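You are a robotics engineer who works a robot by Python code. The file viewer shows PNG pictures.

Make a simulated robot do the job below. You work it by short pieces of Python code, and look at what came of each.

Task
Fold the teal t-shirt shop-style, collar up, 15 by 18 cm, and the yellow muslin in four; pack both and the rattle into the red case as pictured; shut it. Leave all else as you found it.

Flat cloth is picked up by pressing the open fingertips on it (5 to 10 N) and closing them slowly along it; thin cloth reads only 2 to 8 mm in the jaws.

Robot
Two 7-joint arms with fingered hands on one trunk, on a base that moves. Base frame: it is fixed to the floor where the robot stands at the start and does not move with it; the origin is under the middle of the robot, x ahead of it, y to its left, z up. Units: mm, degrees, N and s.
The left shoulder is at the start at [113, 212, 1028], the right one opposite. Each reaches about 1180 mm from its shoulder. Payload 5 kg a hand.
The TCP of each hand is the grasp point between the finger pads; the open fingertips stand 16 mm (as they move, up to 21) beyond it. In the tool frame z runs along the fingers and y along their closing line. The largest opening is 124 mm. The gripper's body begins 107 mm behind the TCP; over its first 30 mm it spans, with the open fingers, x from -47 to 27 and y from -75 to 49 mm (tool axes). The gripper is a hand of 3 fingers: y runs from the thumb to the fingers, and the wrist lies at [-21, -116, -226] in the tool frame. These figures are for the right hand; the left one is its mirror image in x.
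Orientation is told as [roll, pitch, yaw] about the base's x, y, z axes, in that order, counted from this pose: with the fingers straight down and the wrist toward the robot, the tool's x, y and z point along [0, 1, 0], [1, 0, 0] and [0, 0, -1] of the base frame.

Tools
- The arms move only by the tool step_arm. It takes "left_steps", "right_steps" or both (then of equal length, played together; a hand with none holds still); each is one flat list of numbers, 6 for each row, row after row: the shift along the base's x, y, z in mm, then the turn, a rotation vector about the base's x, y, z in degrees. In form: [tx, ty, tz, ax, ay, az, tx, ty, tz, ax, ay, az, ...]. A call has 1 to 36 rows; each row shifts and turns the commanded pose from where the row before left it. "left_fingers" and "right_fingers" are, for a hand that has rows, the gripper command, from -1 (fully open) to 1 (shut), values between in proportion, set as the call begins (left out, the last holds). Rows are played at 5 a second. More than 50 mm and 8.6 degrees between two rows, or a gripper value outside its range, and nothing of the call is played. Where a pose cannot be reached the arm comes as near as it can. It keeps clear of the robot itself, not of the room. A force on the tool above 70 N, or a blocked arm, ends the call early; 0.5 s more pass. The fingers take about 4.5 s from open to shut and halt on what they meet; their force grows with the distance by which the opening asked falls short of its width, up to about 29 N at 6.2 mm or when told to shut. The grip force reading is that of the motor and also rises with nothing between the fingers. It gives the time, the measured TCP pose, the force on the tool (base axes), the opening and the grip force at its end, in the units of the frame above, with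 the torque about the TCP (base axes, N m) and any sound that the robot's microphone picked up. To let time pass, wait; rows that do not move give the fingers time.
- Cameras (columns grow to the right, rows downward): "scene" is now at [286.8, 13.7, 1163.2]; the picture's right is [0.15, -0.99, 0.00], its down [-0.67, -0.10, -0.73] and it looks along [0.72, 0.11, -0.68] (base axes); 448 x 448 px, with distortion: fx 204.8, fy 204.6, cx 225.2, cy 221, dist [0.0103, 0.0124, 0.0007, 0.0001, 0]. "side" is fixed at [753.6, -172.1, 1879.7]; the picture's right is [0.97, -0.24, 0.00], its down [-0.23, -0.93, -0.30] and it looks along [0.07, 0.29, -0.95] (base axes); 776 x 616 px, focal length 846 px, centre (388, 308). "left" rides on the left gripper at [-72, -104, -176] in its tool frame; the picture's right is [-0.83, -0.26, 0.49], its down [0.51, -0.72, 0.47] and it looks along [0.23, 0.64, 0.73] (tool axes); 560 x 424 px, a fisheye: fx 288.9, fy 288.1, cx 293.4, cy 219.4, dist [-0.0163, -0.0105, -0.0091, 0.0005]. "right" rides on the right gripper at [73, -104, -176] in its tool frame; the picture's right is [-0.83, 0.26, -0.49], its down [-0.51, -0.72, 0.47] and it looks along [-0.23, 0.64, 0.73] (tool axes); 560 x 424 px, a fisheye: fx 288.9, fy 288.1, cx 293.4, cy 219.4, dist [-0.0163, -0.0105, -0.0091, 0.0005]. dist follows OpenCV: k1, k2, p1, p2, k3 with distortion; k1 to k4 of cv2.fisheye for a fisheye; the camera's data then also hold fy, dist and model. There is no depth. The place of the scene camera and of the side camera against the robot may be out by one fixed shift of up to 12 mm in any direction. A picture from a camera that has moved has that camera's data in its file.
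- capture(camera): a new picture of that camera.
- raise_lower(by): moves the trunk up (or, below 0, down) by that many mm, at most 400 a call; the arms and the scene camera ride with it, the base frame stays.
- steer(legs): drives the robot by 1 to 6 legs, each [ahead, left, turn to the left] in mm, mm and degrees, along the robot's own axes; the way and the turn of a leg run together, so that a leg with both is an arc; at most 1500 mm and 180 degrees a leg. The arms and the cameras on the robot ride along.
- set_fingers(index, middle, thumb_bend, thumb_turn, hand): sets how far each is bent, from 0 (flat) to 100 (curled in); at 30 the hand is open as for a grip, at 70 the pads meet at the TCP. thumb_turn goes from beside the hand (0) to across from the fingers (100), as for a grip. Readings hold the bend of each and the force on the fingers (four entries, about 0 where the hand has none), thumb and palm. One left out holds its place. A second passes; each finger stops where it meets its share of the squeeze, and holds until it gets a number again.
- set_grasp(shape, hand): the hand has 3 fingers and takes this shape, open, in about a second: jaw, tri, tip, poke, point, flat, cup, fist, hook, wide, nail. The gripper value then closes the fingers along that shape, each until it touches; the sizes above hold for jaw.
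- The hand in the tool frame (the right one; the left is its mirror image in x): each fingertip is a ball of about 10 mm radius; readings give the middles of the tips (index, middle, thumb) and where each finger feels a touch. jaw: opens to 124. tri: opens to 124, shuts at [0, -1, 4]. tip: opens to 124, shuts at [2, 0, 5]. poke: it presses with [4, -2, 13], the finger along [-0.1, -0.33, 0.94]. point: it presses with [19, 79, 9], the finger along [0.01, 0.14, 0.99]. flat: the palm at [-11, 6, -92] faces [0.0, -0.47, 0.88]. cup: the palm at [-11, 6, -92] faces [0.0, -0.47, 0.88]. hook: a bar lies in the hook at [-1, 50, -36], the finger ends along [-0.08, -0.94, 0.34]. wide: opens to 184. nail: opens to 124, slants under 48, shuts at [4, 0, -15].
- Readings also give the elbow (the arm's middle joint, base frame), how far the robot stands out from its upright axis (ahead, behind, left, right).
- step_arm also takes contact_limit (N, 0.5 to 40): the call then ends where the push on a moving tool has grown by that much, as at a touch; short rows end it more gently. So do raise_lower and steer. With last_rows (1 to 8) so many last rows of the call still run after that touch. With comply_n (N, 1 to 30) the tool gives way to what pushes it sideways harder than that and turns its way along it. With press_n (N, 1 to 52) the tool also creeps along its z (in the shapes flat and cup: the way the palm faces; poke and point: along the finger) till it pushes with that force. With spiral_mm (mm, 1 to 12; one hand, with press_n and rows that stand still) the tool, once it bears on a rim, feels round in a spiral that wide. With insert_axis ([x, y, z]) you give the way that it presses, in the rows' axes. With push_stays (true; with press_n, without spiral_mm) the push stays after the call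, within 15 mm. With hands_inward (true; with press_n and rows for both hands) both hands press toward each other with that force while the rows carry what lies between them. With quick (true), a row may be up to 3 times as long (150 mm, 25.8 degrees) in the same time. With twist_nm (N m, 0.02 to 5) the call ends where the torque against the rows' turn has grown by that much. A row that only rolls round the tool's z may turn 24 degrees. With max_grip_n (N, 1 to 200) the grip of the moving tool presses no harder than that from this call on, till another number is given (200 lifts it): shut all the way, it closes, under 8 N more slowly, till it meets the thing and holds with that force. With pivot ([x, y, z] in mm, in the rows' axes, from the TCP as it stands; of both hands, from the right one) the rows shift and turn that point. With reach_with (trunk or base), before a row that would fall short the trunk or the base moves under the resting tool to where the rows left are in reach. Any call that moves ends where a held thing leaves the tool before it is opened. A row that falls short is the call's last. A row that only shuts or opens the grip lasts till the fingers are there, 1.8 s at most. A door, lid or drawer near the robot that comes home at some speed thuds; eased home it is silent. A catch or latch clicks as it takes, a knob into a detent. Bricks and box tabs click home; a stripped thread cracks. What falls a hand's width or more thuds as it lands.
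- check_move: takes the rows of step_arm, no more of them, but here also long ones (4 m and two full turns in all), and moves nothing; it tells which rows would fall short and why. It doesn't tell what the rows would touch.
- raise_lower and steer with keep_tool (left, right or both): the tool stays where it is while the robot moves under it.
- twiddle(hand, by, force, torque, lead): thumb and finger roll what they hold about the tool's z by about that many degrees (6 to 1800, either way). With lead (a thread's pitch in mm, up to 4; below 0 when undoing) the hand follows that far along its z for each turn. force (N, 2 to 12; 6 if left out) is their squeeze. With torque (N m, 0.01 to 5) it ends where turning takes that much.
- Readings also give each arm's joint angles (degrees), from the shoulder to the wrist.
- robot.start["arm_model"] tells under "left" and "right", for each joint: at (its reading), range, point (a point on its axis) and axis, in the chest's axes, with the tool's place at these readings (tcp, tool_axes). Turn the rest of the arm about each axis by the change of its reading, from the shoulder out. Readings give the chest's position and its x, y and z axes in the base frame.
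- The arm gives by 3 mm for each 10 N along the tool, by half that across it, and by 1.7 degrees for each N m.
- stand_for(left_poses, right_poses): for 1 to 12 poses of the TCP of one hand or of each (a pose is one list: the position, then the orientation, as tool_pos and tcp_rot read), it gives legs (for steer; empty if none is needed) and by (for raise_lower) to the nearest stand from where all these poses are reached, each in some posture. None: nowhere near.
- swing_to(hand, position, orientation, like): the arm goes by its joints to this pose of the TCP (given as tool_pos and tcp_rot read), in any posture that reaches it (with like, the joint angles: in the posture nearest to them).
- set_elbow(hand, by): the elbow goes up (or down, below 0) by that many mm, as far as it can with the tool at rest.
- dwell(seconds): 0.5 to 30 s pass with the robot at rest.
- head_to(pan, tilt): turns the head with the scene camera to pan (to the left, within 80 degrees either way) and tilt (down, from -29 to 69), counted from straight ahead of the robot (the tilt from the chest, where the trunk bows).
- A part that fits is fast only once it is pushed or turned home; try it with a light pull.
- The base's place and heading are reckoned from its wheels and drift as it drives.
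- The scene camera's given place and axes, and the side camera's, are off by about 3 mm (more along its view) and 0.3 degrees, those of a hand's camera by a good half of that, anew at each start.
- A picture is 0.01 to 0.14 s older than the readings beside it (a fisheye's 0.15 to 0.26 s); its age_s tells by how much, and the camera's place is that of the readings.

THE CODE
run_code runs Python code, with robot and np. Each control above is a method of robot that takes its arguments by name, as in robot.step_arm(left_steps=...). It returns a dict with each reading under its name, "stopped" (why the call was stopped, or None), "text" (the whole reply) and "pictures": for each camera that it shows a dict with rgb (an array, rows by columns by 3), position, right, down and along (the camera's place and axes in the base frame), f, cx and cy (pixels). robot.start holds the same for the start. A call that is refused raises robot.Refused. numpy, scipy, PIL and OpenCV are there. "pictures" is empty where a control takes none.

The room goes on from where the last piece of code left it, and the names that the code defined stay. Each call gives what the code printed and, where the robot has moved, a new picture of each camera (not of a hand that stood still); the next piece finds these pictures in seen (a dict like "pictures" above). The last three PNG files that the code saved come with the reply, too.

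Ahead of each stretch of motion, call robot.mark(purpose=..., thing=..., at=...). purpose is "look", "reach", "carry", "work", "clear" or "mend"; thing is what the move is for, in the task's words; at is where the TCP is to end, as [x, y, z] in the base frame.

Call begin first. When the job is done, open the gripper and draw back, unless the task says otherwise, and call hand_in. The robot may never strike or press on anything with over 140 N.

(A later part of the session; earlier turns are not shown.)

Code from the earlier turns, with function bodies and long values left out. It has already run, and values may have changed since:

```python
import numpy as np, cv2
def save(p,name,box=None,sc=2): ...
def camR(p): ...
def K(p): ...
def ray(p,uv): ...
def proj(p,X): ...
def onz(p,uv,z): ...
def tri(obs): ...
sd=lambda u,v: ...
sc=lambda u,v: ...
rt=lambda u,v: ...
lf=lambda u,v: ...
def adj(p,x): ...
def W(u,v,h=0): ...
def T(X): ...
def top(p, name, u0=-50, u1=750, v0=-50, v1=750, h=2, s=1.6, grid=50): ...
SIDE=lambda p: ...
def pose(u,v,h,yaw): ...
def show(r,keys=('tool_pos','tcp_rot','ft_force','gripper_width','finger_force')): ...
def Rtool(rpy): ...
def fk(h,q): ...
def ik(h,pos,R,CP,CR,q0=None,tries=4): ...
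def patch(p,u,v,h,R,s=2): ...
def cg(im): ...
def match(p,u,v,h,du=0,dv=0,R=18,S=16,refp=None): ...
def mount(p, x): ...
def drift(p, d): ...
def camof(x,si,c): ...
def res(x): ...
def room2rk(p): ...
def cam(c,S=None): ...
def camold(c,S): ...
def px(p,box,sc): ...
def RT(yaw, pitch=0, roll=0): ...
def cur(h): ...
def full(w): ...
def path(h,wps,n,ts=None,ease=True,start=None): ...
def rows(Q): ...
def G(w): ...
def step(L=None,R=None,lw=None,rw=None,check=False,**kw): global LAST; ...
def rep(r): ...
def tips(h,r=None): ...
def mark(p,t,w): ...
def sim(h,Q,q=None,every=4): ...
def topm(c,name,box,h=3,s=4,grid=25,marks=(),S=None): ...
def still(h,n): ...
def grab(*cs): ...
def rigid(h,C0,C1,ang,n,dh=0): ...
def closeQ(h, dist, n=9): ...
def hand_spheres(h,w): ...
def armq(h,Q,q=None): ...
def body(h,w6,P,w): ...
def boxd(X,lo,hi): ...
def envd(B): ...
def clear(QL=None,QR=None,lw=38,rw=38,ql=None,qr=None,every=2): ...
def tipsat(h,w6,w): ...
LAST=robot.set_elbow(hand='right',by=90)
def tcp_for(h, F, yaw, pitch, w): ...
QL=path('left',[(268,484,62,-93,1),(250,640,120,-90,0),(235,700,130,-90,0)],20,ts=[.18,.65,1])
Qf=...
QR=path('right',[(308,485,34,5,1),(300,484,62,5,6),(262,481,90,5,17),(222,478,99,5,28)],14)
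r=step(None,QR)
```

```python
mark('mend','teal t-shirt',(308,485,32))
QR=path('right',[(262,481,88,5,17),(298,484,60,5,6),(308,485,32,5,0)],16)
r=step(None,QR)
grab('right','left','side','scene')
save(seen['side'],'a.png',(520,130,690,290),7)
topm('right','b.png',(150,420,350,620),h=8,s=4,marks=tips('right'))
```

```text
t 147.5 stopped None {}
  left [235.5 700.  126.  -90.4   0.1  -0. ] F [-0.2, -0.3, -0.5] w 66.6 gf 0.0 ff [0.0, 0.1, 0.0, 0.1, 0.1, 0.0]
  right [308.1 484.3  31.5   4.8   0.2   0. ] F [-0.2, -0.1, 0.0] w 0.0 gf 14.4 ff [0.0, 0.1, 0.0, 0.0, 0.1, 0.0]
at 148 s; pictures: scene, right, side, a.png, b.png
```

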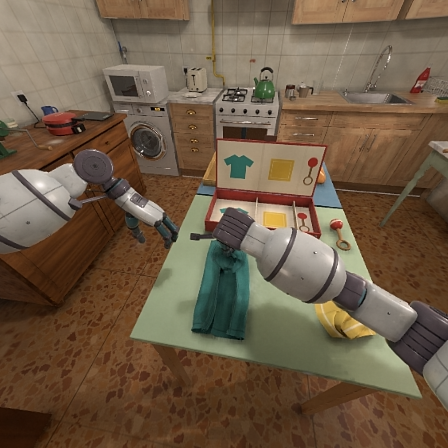

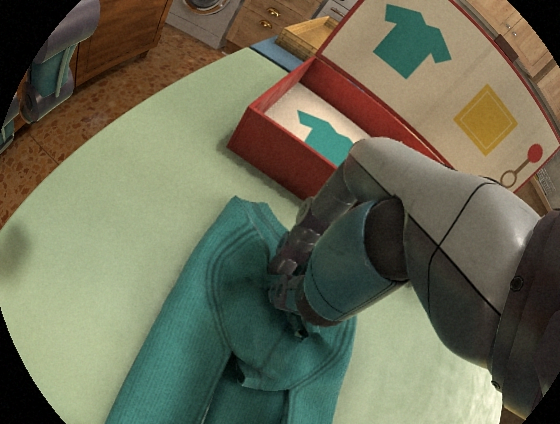

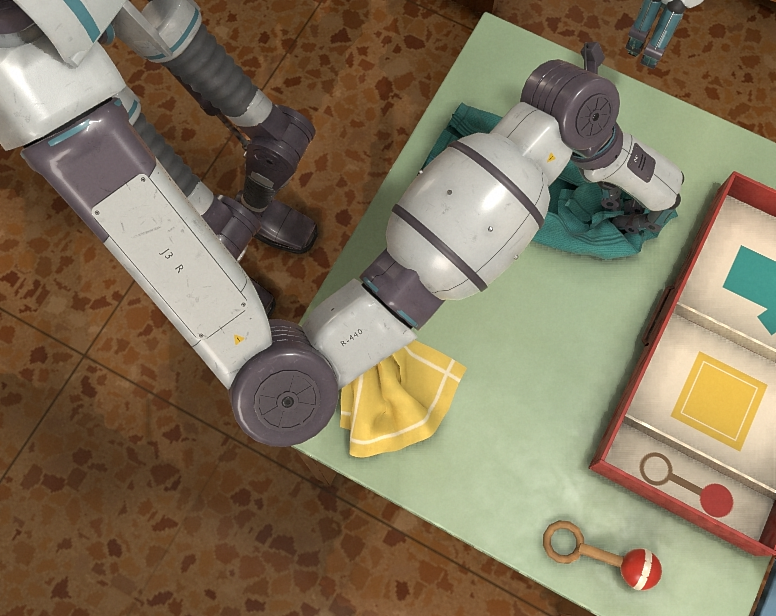

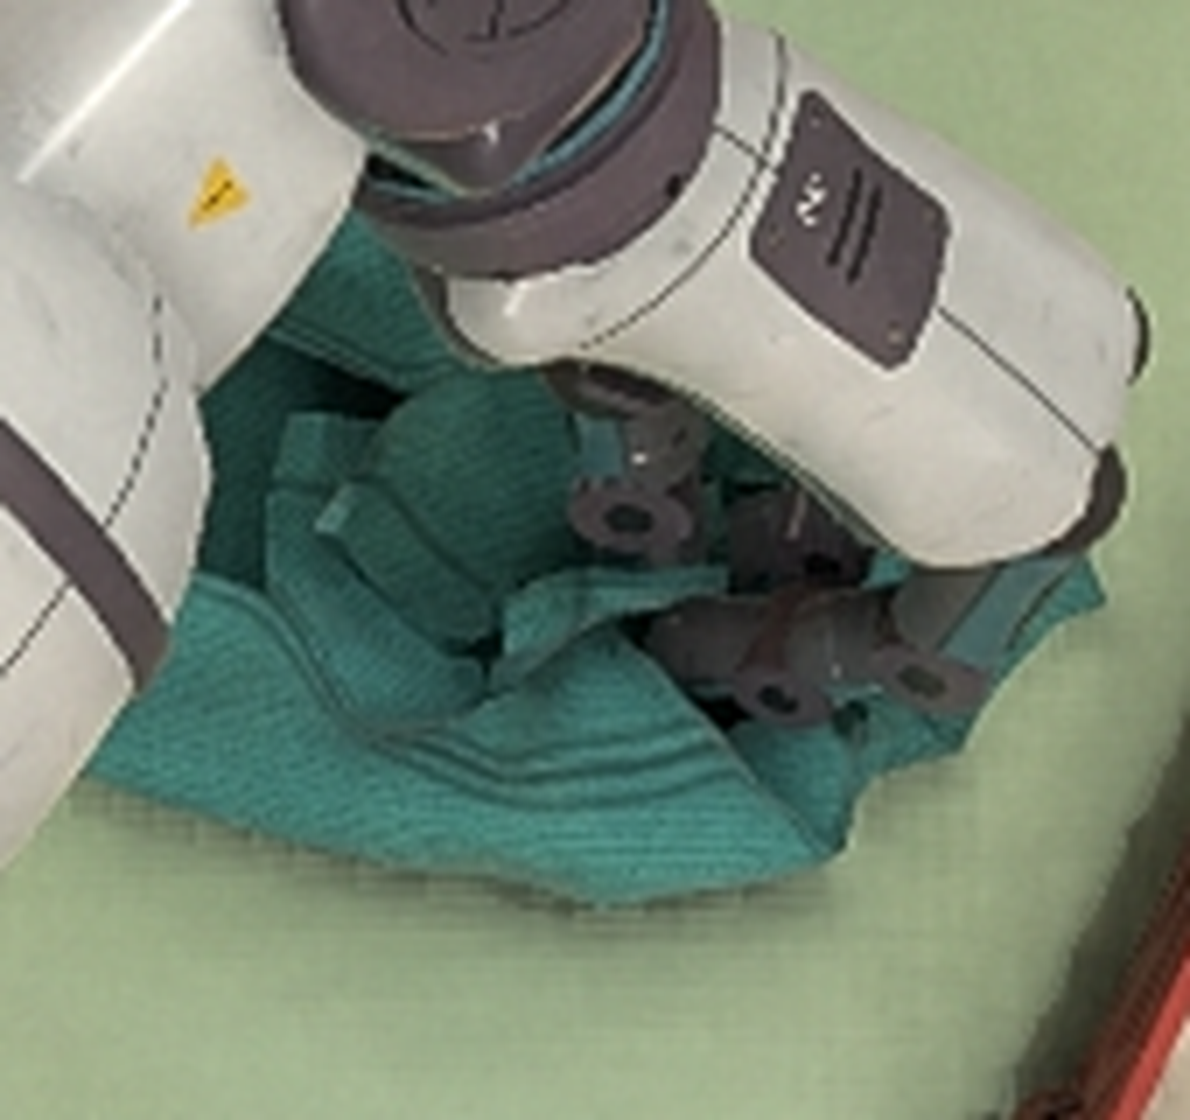

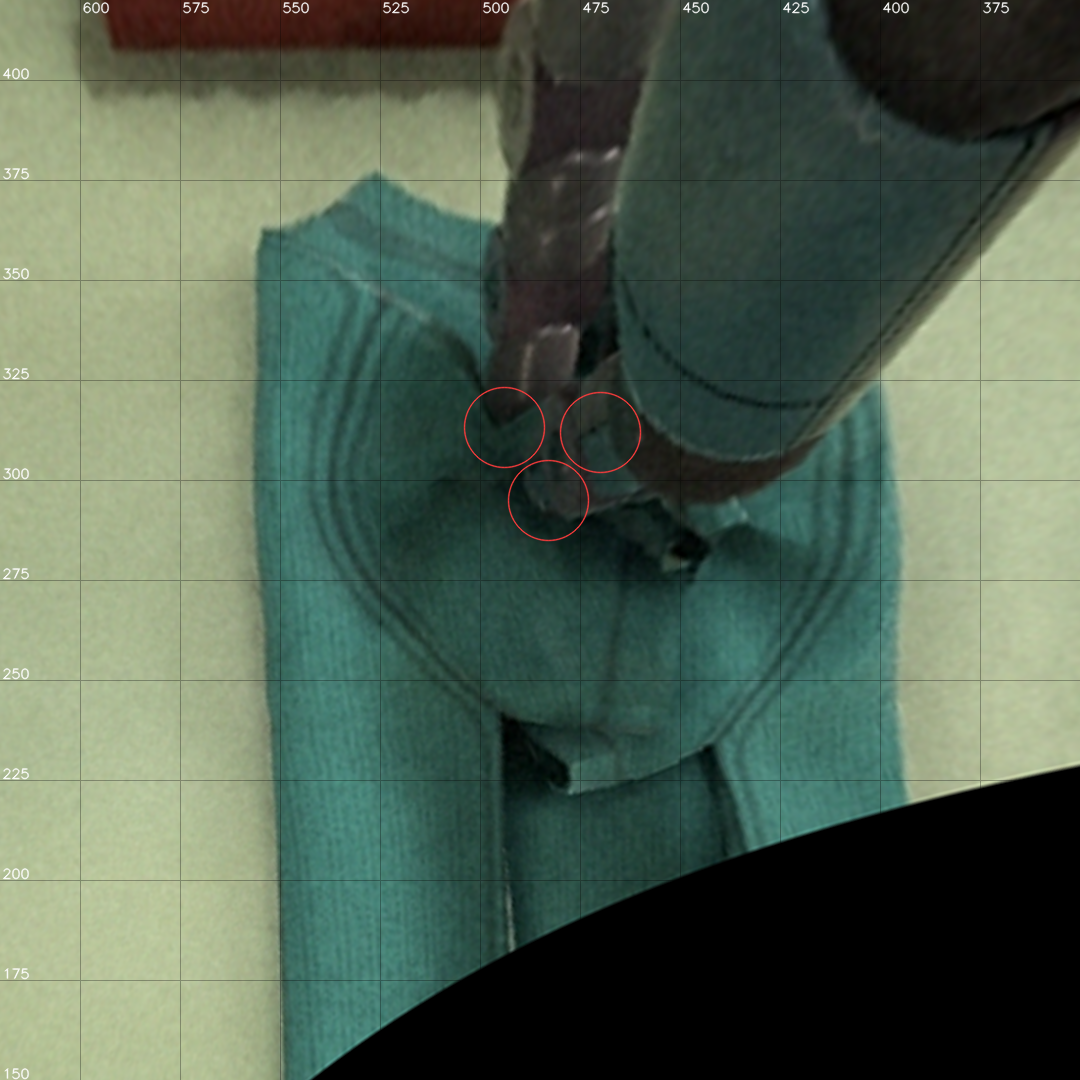

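```python
QR=path('right',[(310,484,33,5,0),(312,482,55,8,0),(300,470,105,12,0)],14,ts=[.5,.75,1],ease=False)
r=step(None,QR,rw=52)
grab('right','left','side','scene')
save(seen['side'],'a.png',(520,130,690,290),7)
topm('right','b.png',(150,420,350,620),h=8,s=4)
save(seen['right'],'c.png',(120,220,360,424),5)
```

```text
t 151.8 stopped None {}
  left [235.3 699.9 125.9 -90.4   0.1  -0. ] F [-0.2, -0.5, -0.4] w 66.6 gf 0.1 ff [0.1, 0.0, 0.0, 0.1, 0.0, 0.1]
  right [300.1 470.9 105.3  12.2  -0.1   0.1] F [0.3, 0.2, -0.4] w 50.8 gf 0.1 ff [0.0, 0.0, 0.0, 0.0, 0.0, 0.0]
at 152 s; pictures: scene, right, side, a.png, b.png, c.png
```

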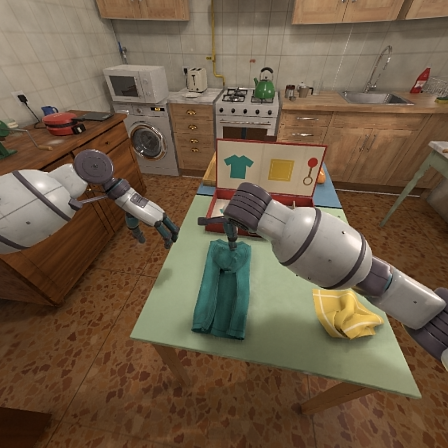

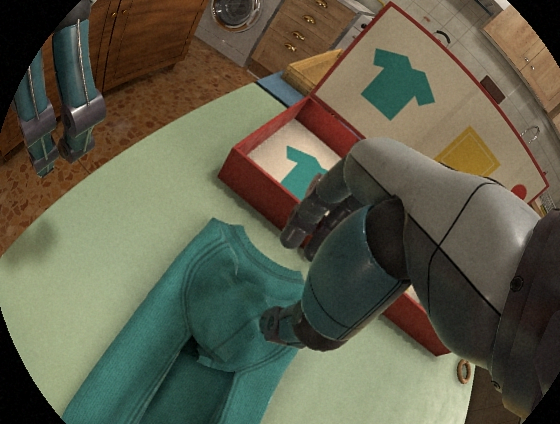

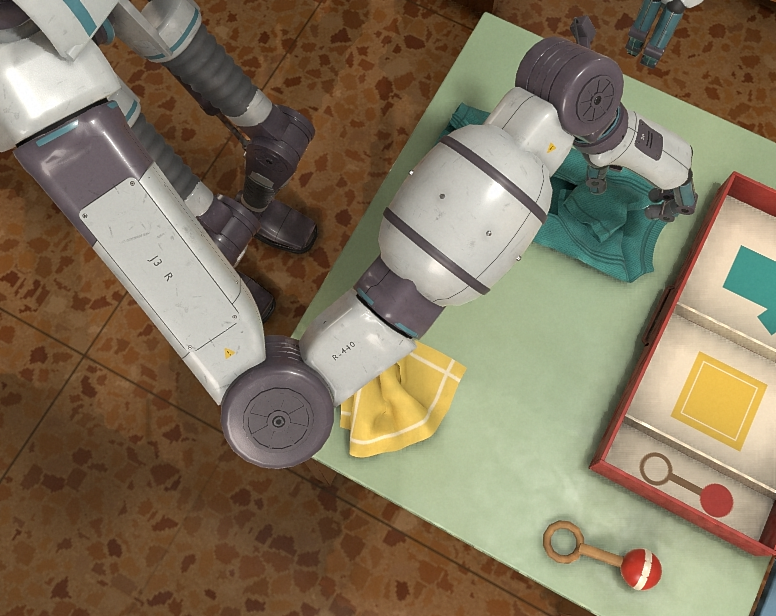

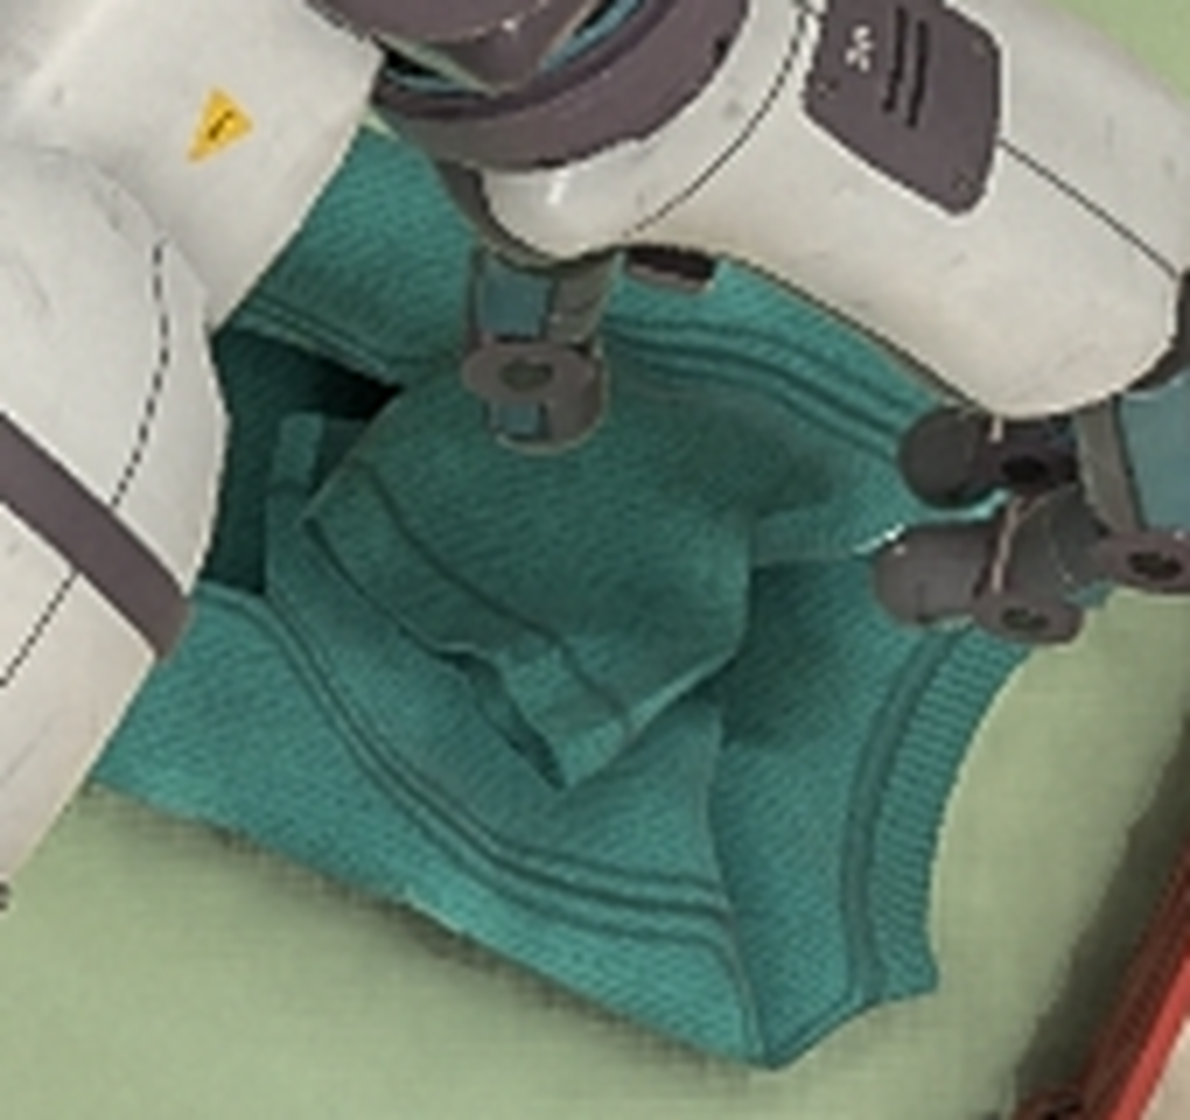

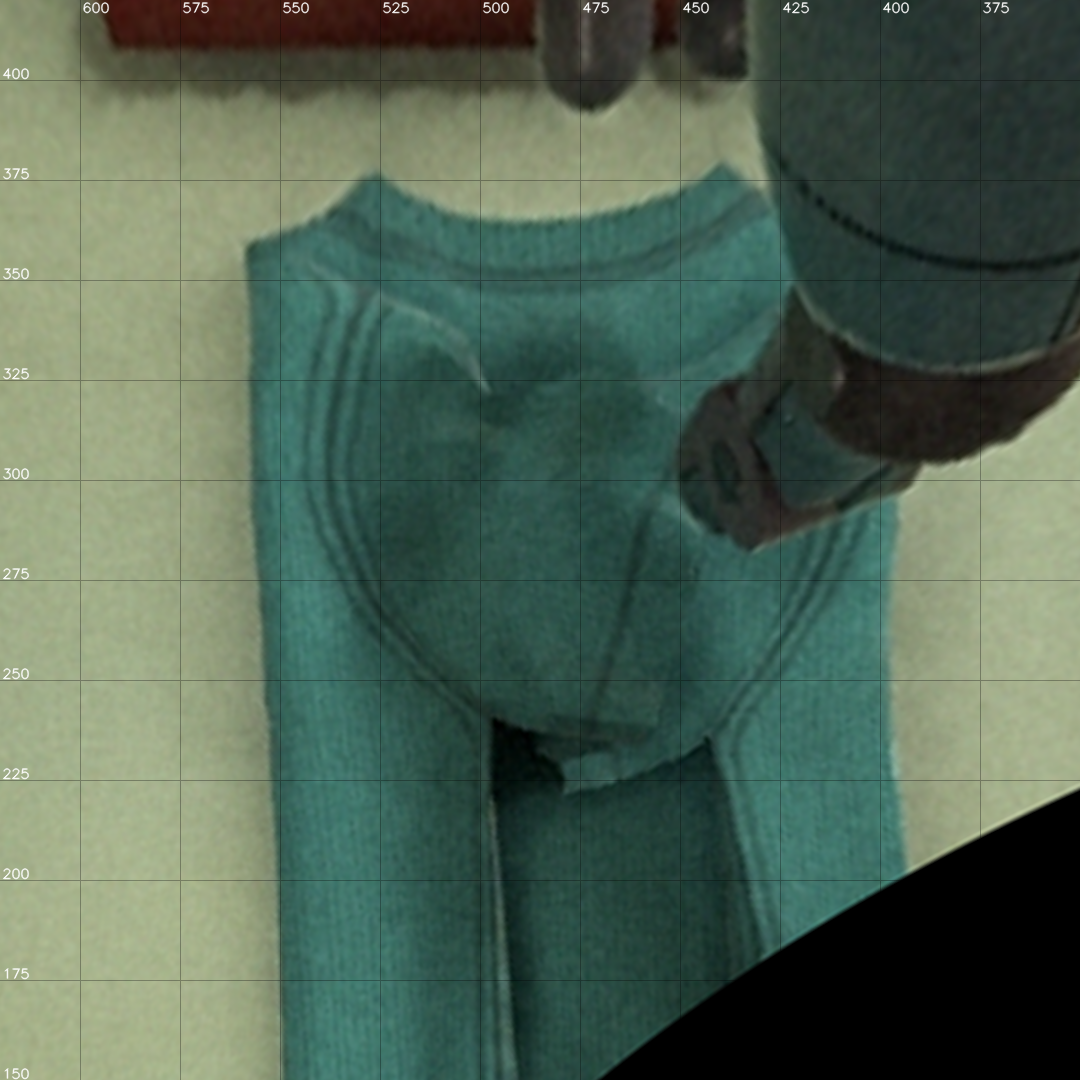

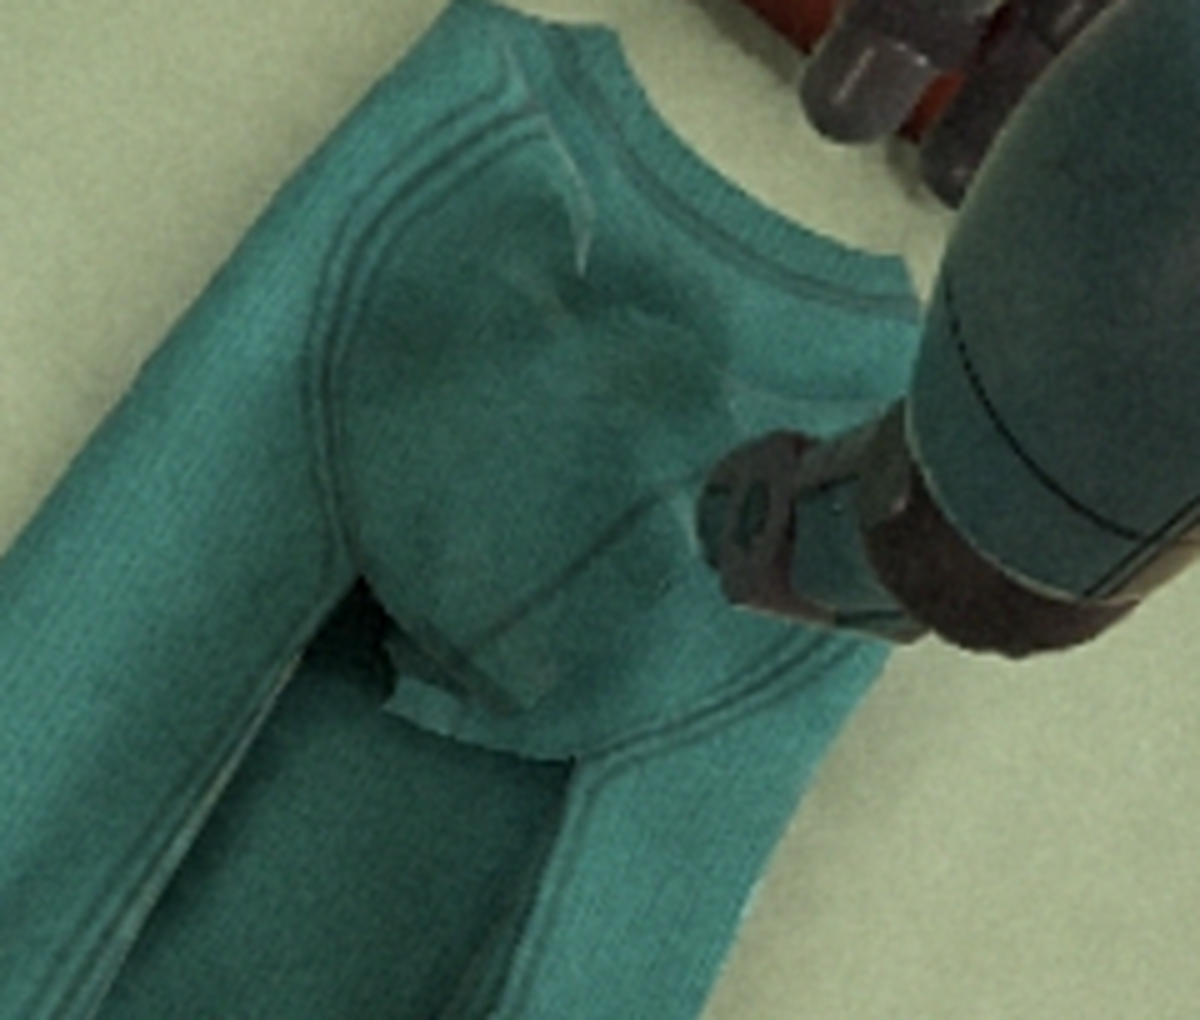

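```python
grab('right','left','side','scene')
print(cur('left'),cur('right'))
topm('side','a.png',(0,420,340,620),h=8,s=3,grid=50)
topm('scene','b.png',(0,420,340,620),h=8,s=3,grid=50)
save(seen['side'],'c.png',None,1.5)
import inspect
```

```text
[235.3 699.9 125.9 -90.4   0.1  -0. ] [300.1 470.9 105.3  12.2  -0.1   0.1]
at 152 s; pictures: a.png, b.png, c.png
```

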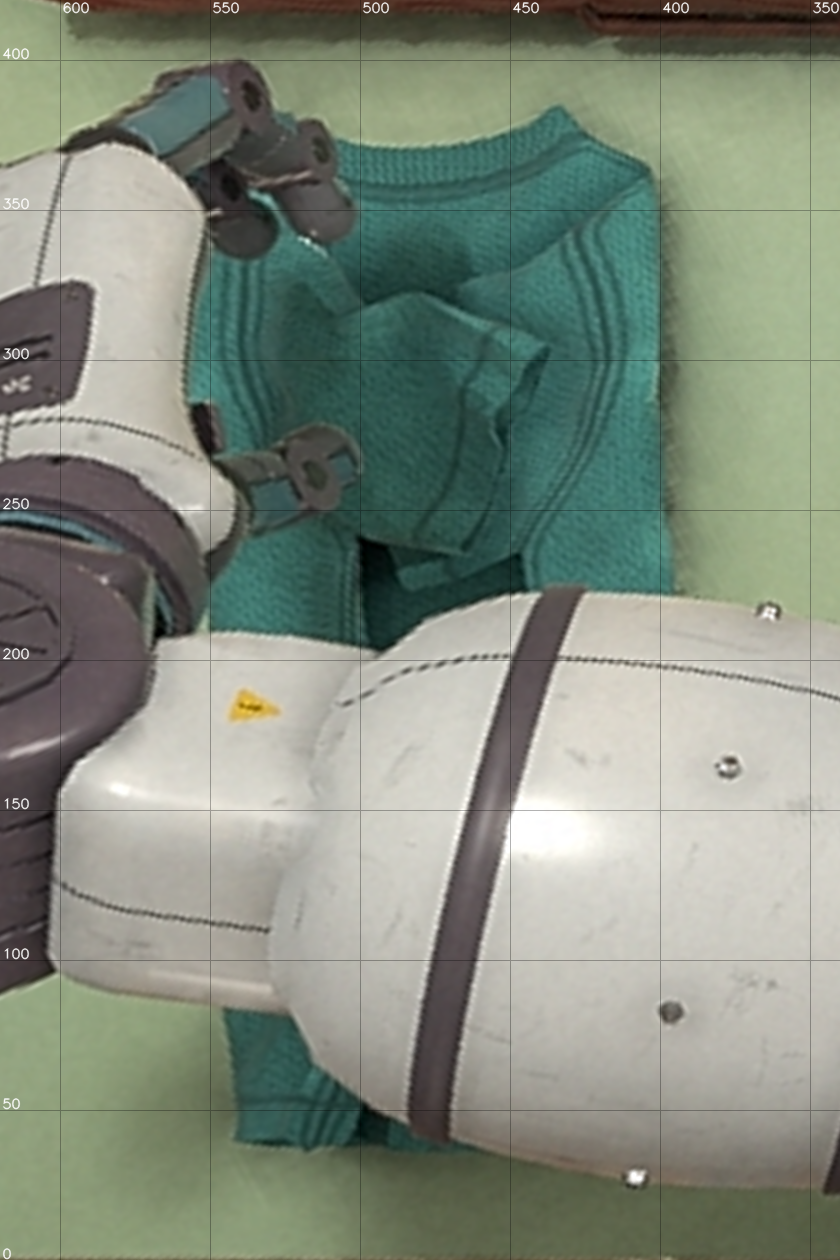

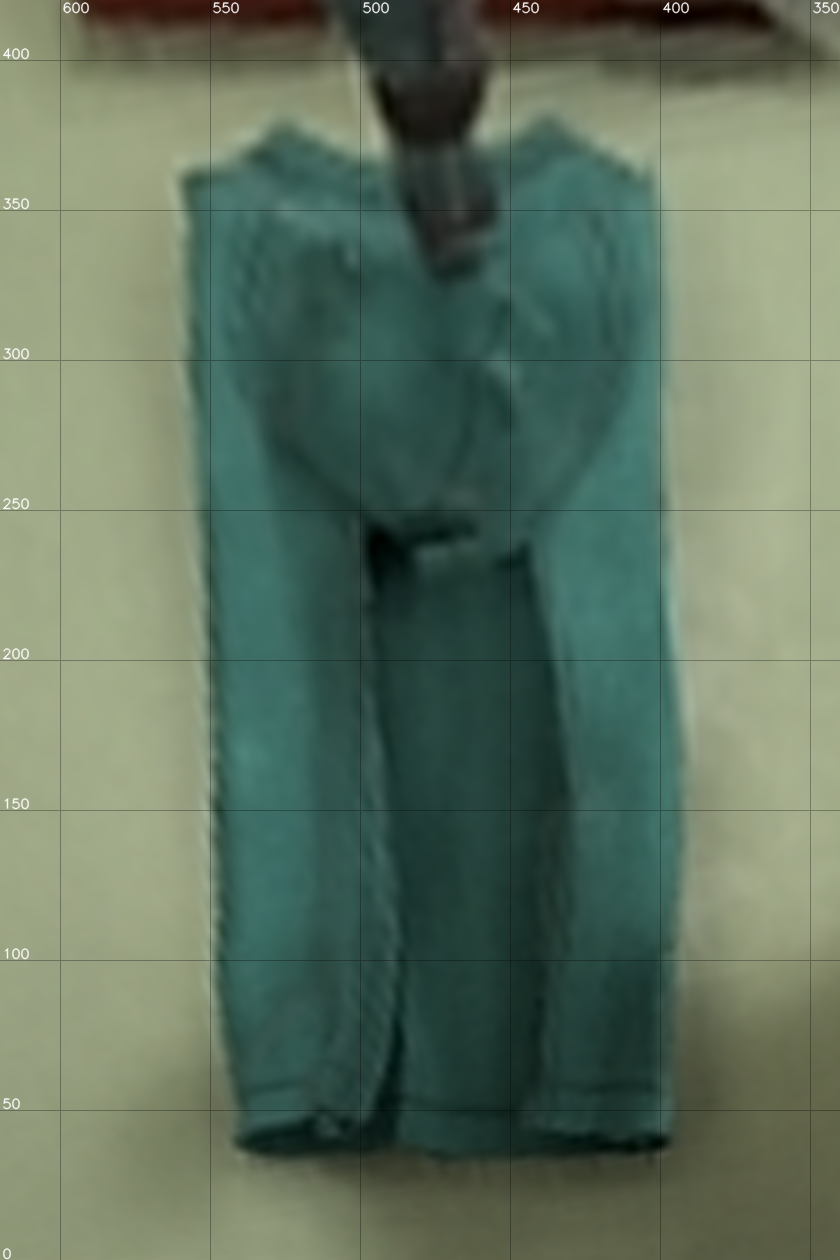

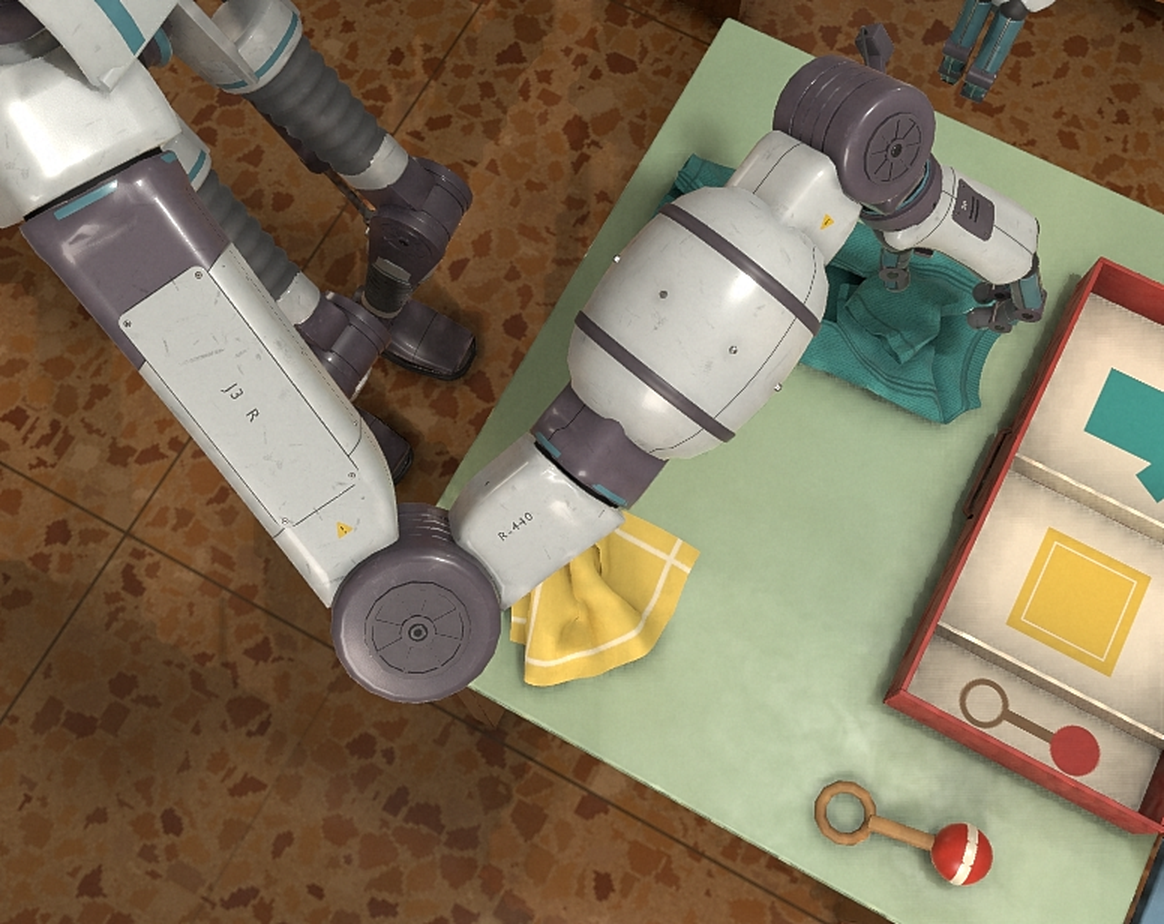

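```python
P=tcp_for('right',(353,483,20),4,-3,40); print(np.round(P,1)); print(tipsat('right',full(P),40).round(1))
P0=(P[0],P[1],28,4,-3)
Q1=path('right',[(P[0]-3,P[1],55,5,-3),P0],7)
wps=[(298,481,62,4,4),(258,478,96,4,16),(205,475,110,4,29),(140,470,94,4,45),(92,467,58,4,55)]
Q2=path('right',wps,24,start=(310,482,22,4,-3))
Q=np.vstack([Q1,Q2[1:]]); step(None,Q,check=True); print(np.round(clear(None,Q,66,0)[1]))
print({k:LAST[k] for k in LAST if k not in('text','pictures')})
save(seen['right'],'a.png',None,2); save(seen['left'],'b.png',None,2)
```

```text
[323.1 484.4  25.6   4.   -3. ]
[[352.1 495.5  20. ]
 [353.9 470.5  20. ]
 [293.  482.3  24.1]]
right_steps 31 14.8 3.4
every row is in reach
{'hands': (56, (3, 17), 6), 'Rtable': (36, 24, 30), 'Rwalls': (35, 7, 6)}
[  61.   27. -103.  129.  -64. -102.   86.]
{'stopped': None, 'time': 151.8, 'left_tool_pos': [1261.7, 408.2, 918.1], 'left_tcp_rot': [0.0, -0.1, -133.9], 'left_ft_force': [-0.2, -0.5, -0.4], 'left_moment': [0.05, -0.02, -0.03], 'left_gripper_width': 66.6, 'left_finger_force': 0.1, 'left_shape': 'jaw', 'left_bend': [49.0, 48.0, 47.0, 100.0], 'left_finger forces': [0.1, 0.0, 0.0, 0.1, 0.0, 0.1], 'left_fingertips': [[-9.5, 41.7, 4.8], [14.1, 43.1, 4.7], [-0.6, -44.2, 3.9]], 'left_joint angles': [63.9, 60.3, -36.0, 106.3, 100.5, -81.5, -58.0], 'left_elbow': [1213.0, 889.2, 1068.0], 'right_tool_pos': [1151.0, 197.5, 897.5], 'right_tcp_rot': [0.1, 0.1, -31.3], 'right_ft_force': [0.3, 0.2, -0.4], 'right_moment': [-0.04, 0.03, -0.02], 'right_gripper_width': 50.8, 'right_finger_force': 0.1, 'right_shape': 'jaw', 'right_bend': [53.0, 53.0, 55.0, 100.0], 'right_finger forces': [0.0, 0.0, 0.0, 0.0, 0.0, 0.0], 'right_fingertips': [[8.9, 35.9, 5.3], [-16.1, 36.0, 4.9], [0.1, -37.9, 3.3]], 'right_joint angles': [78.1,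 24.2, -63.5, 113.9, 27.7, -91.9, 58.3], 'right_elbow': [673.0, 33.0, 988.0], "right joints allow a turn about the tool's z of": [100.0, -230.0], 'trunk travel left (down, up)': [-446.0, 118.0], 'robot x, y, heading': [612.8, 604.2, -42.4], 'stands out': [760.0, 260.0, 710.0, 460.0], 'chest position': [649.4, 570.6, 1261.1], 'chest axes': [[0.6593, -0.6098, -0.4398], [0.679, 0.7342, 0.0], [0.3229, -0.2986, 0.8981]], 'head pan, tilt': [8.6, 43.0]}
at 152 s; pictures: scene, side, a.png, b.png
```

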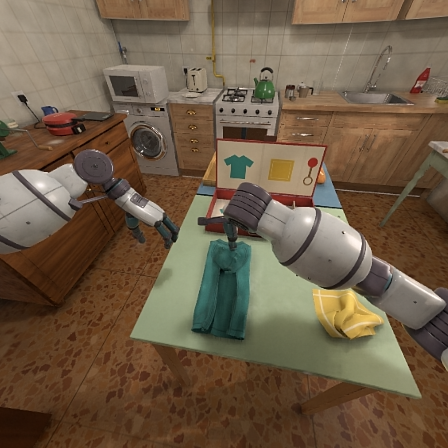

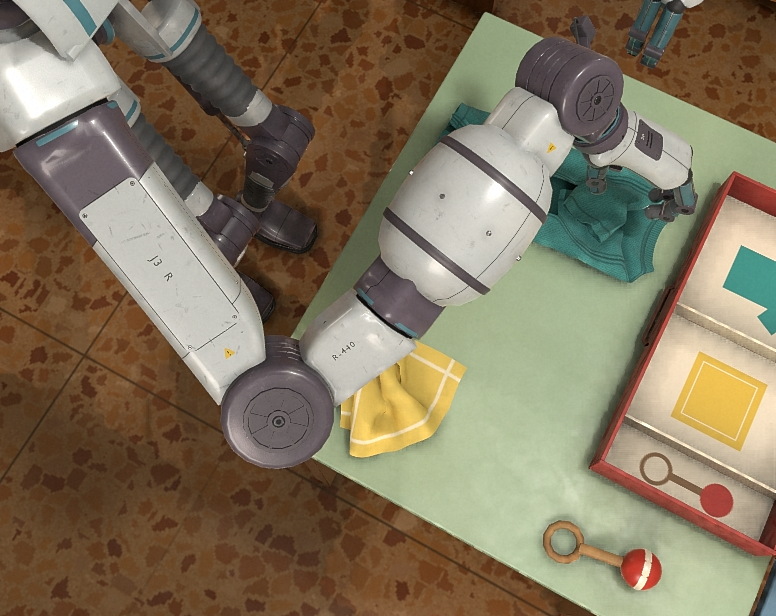

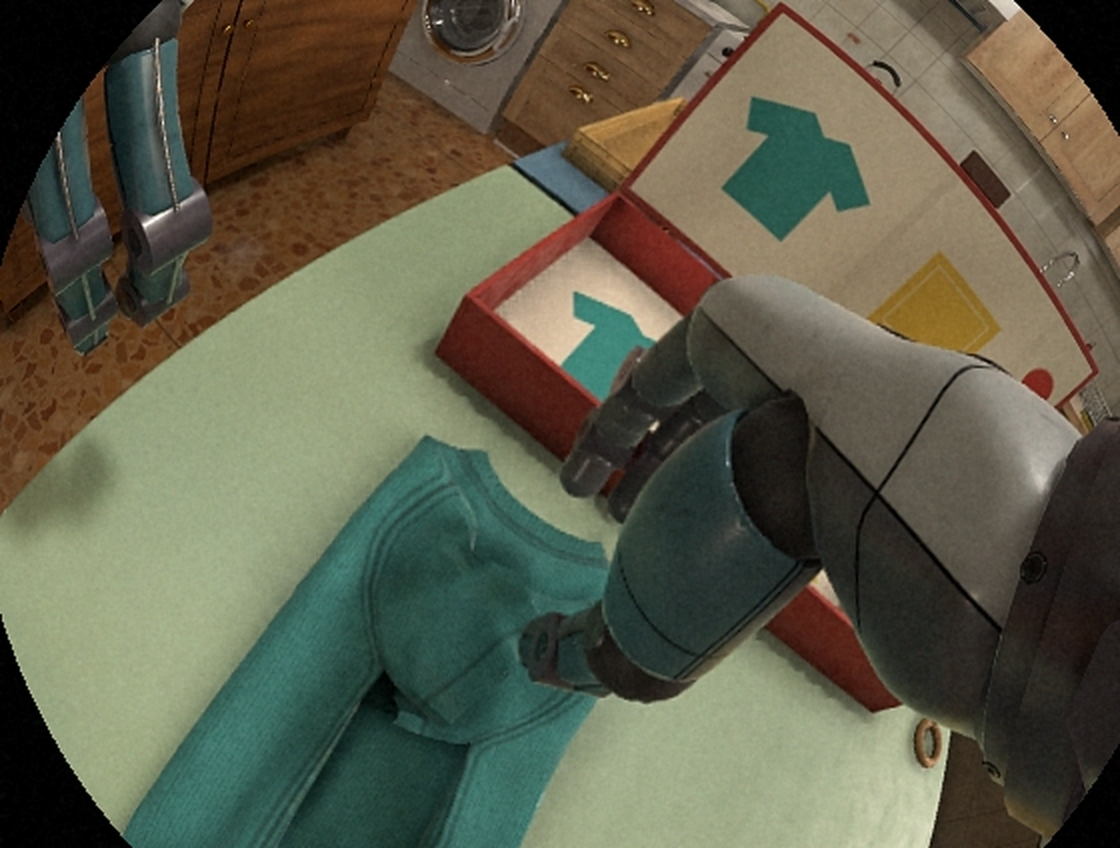

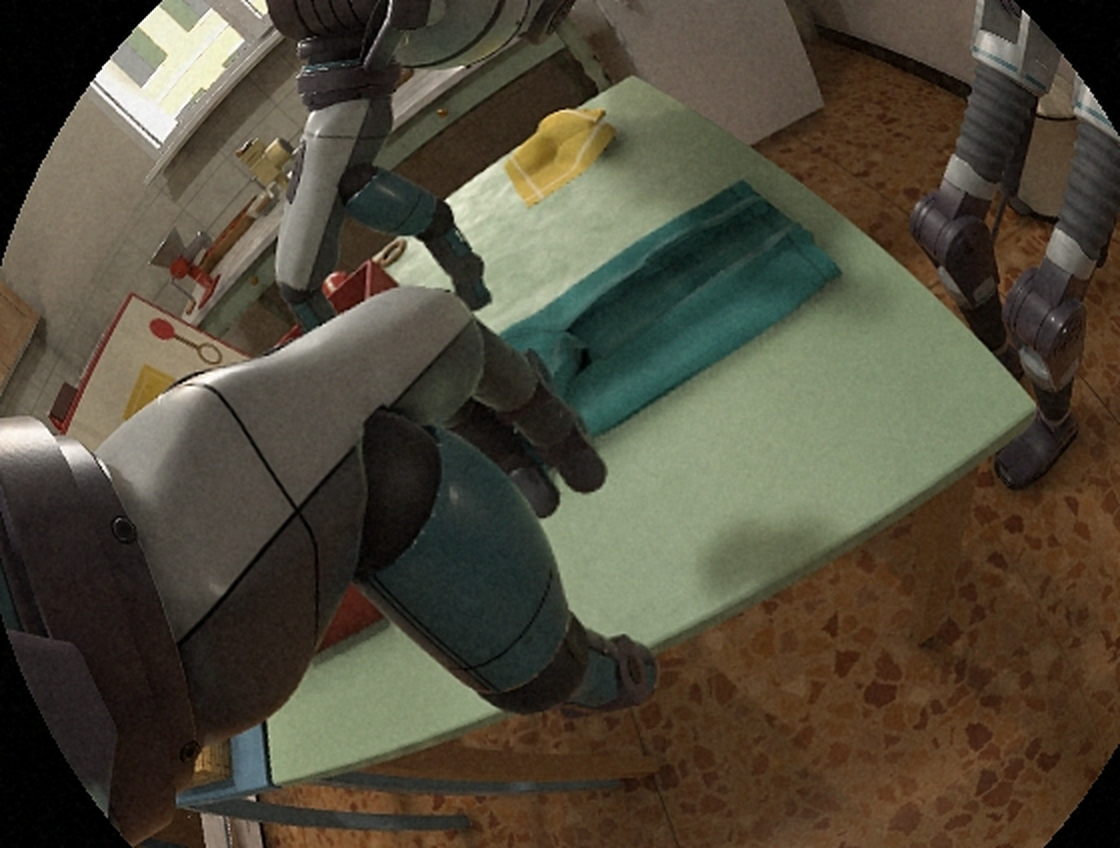

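```python
def ft(h,r=None):
    r=r or LAST; 
    Rm=np.array([W(1,0,0)-W(0,0,0),W(0,1,0)-W(0,0,0),W(0,0,1)-W(0,0,0)])
    return (Rm@np.array(r[h+'_ft_force'])).round(2),(Rm@np.array(r[h+'_moment'])).round(3)
mark('reach','teal t-shirt collar',P0[:3])
Q1=path('right',[(P[0]-4,P[1]-1,58,5,-3),P0],8)
r=step(None,Q1,rw=40,max_grip_n=14); print(ft('right'))
r=step(None,still('right',5),press_n=7); print(ft('right'), tips('right').round(1))
grab('right','left','side','scene'); save(seen['right'],'a.png',(130,120,430,400),3); save(seen['left'],'b.png',(130,60,430,340),3)
```

```text
t 153.9 stopped None {}
  left [235.3 699.8 126.1 -90.4   0.1   0.1] F [0.1, 0.4, -0.3] w 66.6 gf 0.0 ff [0.0, 0.0, 0.0, 0.1, 0.0, 0.1]
  right [322.2 483.6  28.1   4.2  -3.2   0. ] F [-0.1, 0.1, -0.1] w 41.0 gf 0.0 ff [0.0, 0.0, 0.0, 0.0, 0.0, 0.0]
(array([-0.1,  0. , -0.1]), array([-0., -0.,  0.]))
t 155.1 stopped None {}
  left [234.7 699.9 126.5 -90.4   0.1   0.1] F [0.0, 0.4, -0.3] w 66.6 gf 0.1 ff [0.1, 0.1, 0.0, 0.0, 0.0, 0.1]
  right [322.6 484.1  20.2   3.8  -3.2   0.1] F [-0.5, -0.4, 7.1] w 41.1 gf 0.0 ff [0.1, 0.1, 0.0, 0.0, 0.0, 0.0]
(array([-0.1, -0.6,  7.1]), array([0. , 0.1, 0. ])) [[350.4 494.8  13.1]
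 [353.9 470.5  13.3]
 [291.5 482.1  18.3]]
at 155 s; pictures: scene, right, side, a.png, b.png
```

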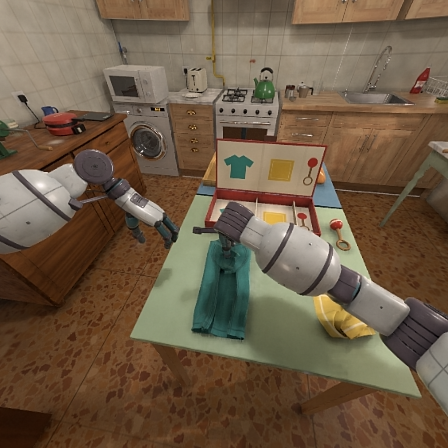

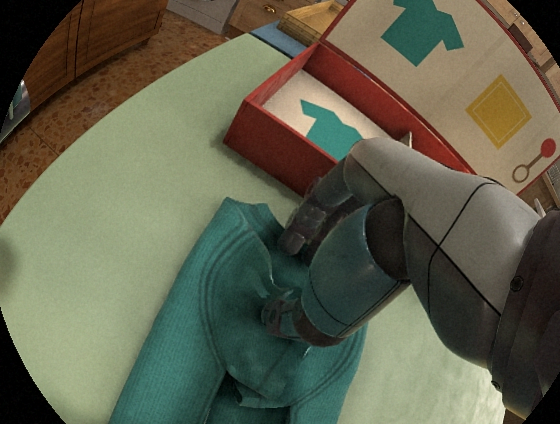

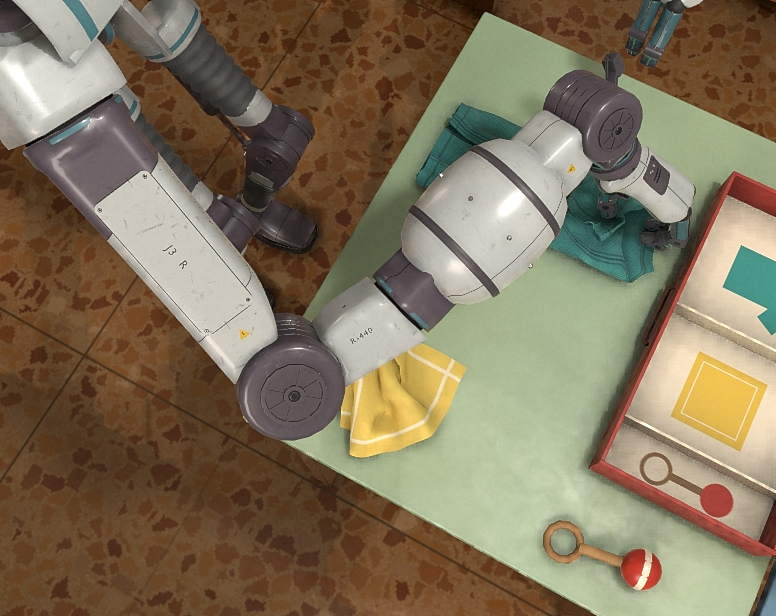

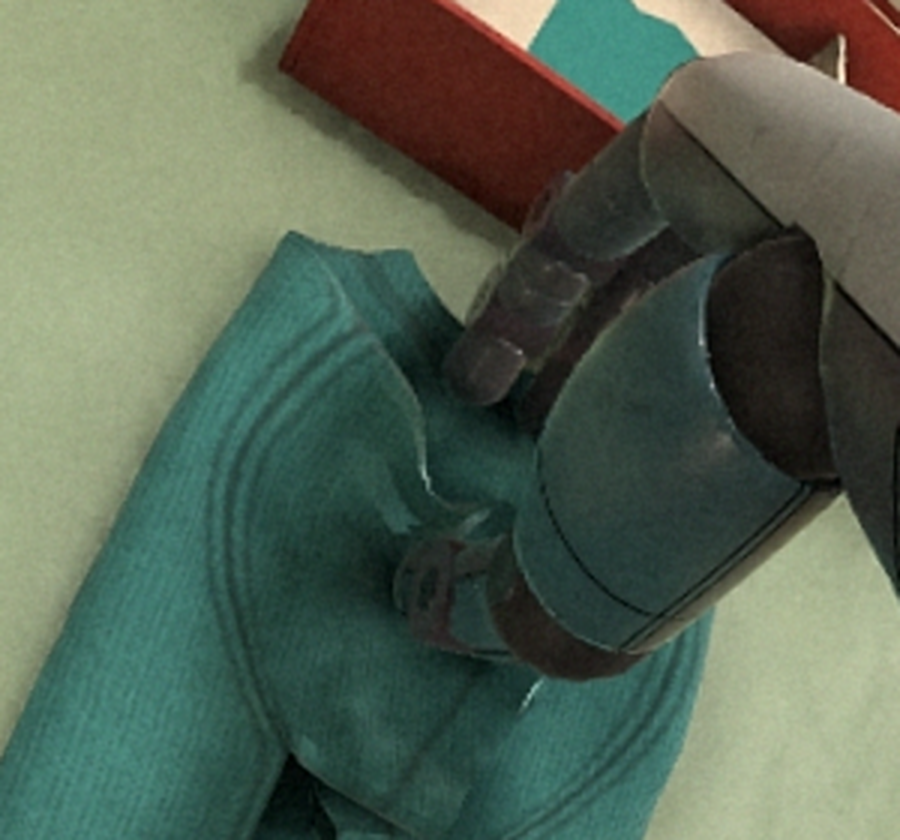

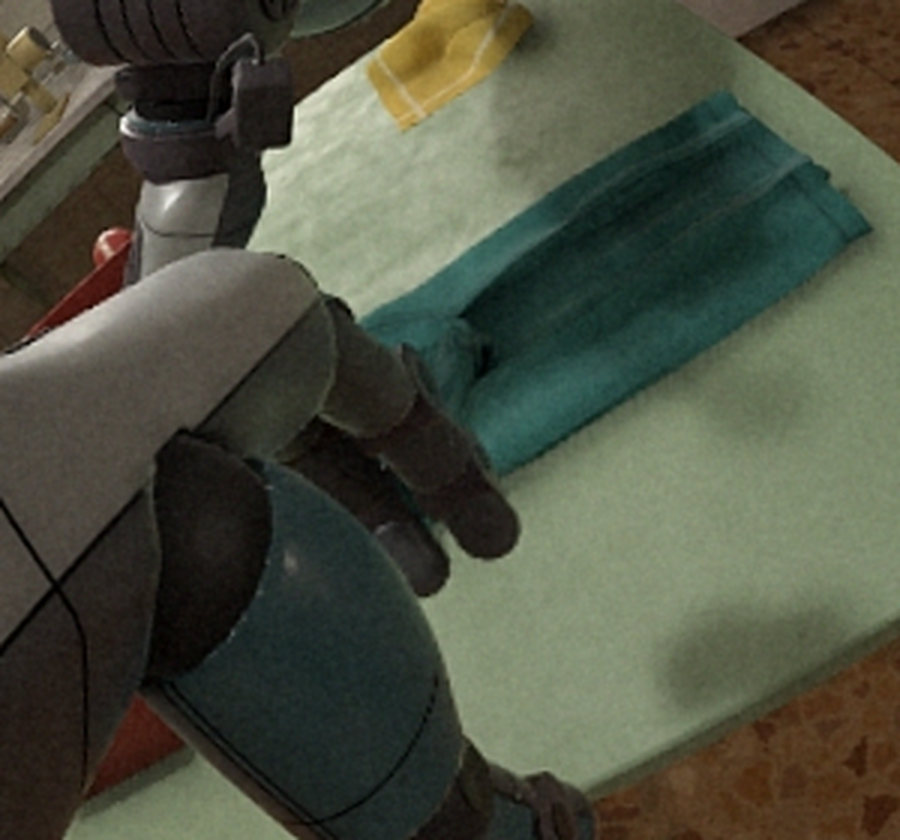

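```python
F,M=ft('right'); print(F.tolist(),M.tolist(), LAST['right_moment'], 'cop u',-M[1]/F[2]*1000,'cop v',M[0]/F[2]*1000)
print(LAST['text'])
topm('side','a.png',(240,400,380,580),h=4,s=5,grid=20,marks=[t[:2] for t in tips('right')])
topm('right','b.png',(240,400,380,580),h=4,s=5,grid=20,marks=[t[:2] for t in tips('right')])
```

```text
[-0.09, -0.63, 7.1] [0.017, 0.113, 0.0] [0.09, 0.07, 0.0] cop u -15.91549295774648 cop v 2.394366197183099
time: 155.1
left_tool_pos: [1261.3, 408.6, 918.7]
left_tcp_rot: [0.1, -0.1, -133.9]
left_ft_force: [0.0, 0.4, -0.3]
left_mean force: [0.07, 0.33, -0.32]
left_moment: [-0.09, 0.03, 0.03]
left_gripper_width: 66.6
left_finger_force: 0.1
left_shape: jaw
left_bend: [49.0, 48.0, 47.0, 100.0]
left_finger forces: [0.1, 0.1, 0.0, 0.0, 0.0, 0.1]
left_fingertips: [[-9.5, 41.7, 4.8], [14.1, 43.1, 4.7], [-0.6, -44.2, 3.9]]
left_joint angles: [63.9, 60.3, -36.0, 106.3, 100.5, -81.5, -58.0]
left_elbow: [1213.0, 889.2, 1068.0]
right_tool_pos: [1176.4, 191.6, 812.4]
right_tcp_rot: [0.1, 3.2, -39.7]
right_ft_force: [-0.5, -0.4, 7.1]
right_mean force: [-0.16, -0.05, 2.41]
right_moment: [0.09, 0.07, 0.0]
right_gripper_width: 41.1
right_finger_force: 0.0
right_shape: jaw
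right_bend: [58.0, 57.0, 56.0, 100.0]
right_finger forces: [0.1, 0.1, 0.0, 0.0, 0.0, 0.0]
right_fingertips: [[8.8, 28.8, 5.5], [-15.7, 30.6, 5.2], [0.0, -31.0, 3.6]]
right_joint angles: [74.3, 20.2, -65.7, 104.0, 22.2, -89.7, 63.6]
right_elbow: [687.0, 63.9, 957.0]
right joints allow a turn about the tool's z of: [40.0, -230.0]
trunk travel left (down, up): [-446.0, 118.0]
robot x, y, heading: [612.8, 604.2, -42.4]
stands out: [780.0, 260.0, 710.0, 430.0]
chest position: [648.7, 570.9, 1261.1]
chest axes: [[0.6596, -0.61, -0.4392], [0.679, 0.7341, 0.0001], [0.3224, -0.2983, 0.8984]]
head pan, tilt: [8.6, 43.0]
at 155 s; pictures: a.png, b.png
```

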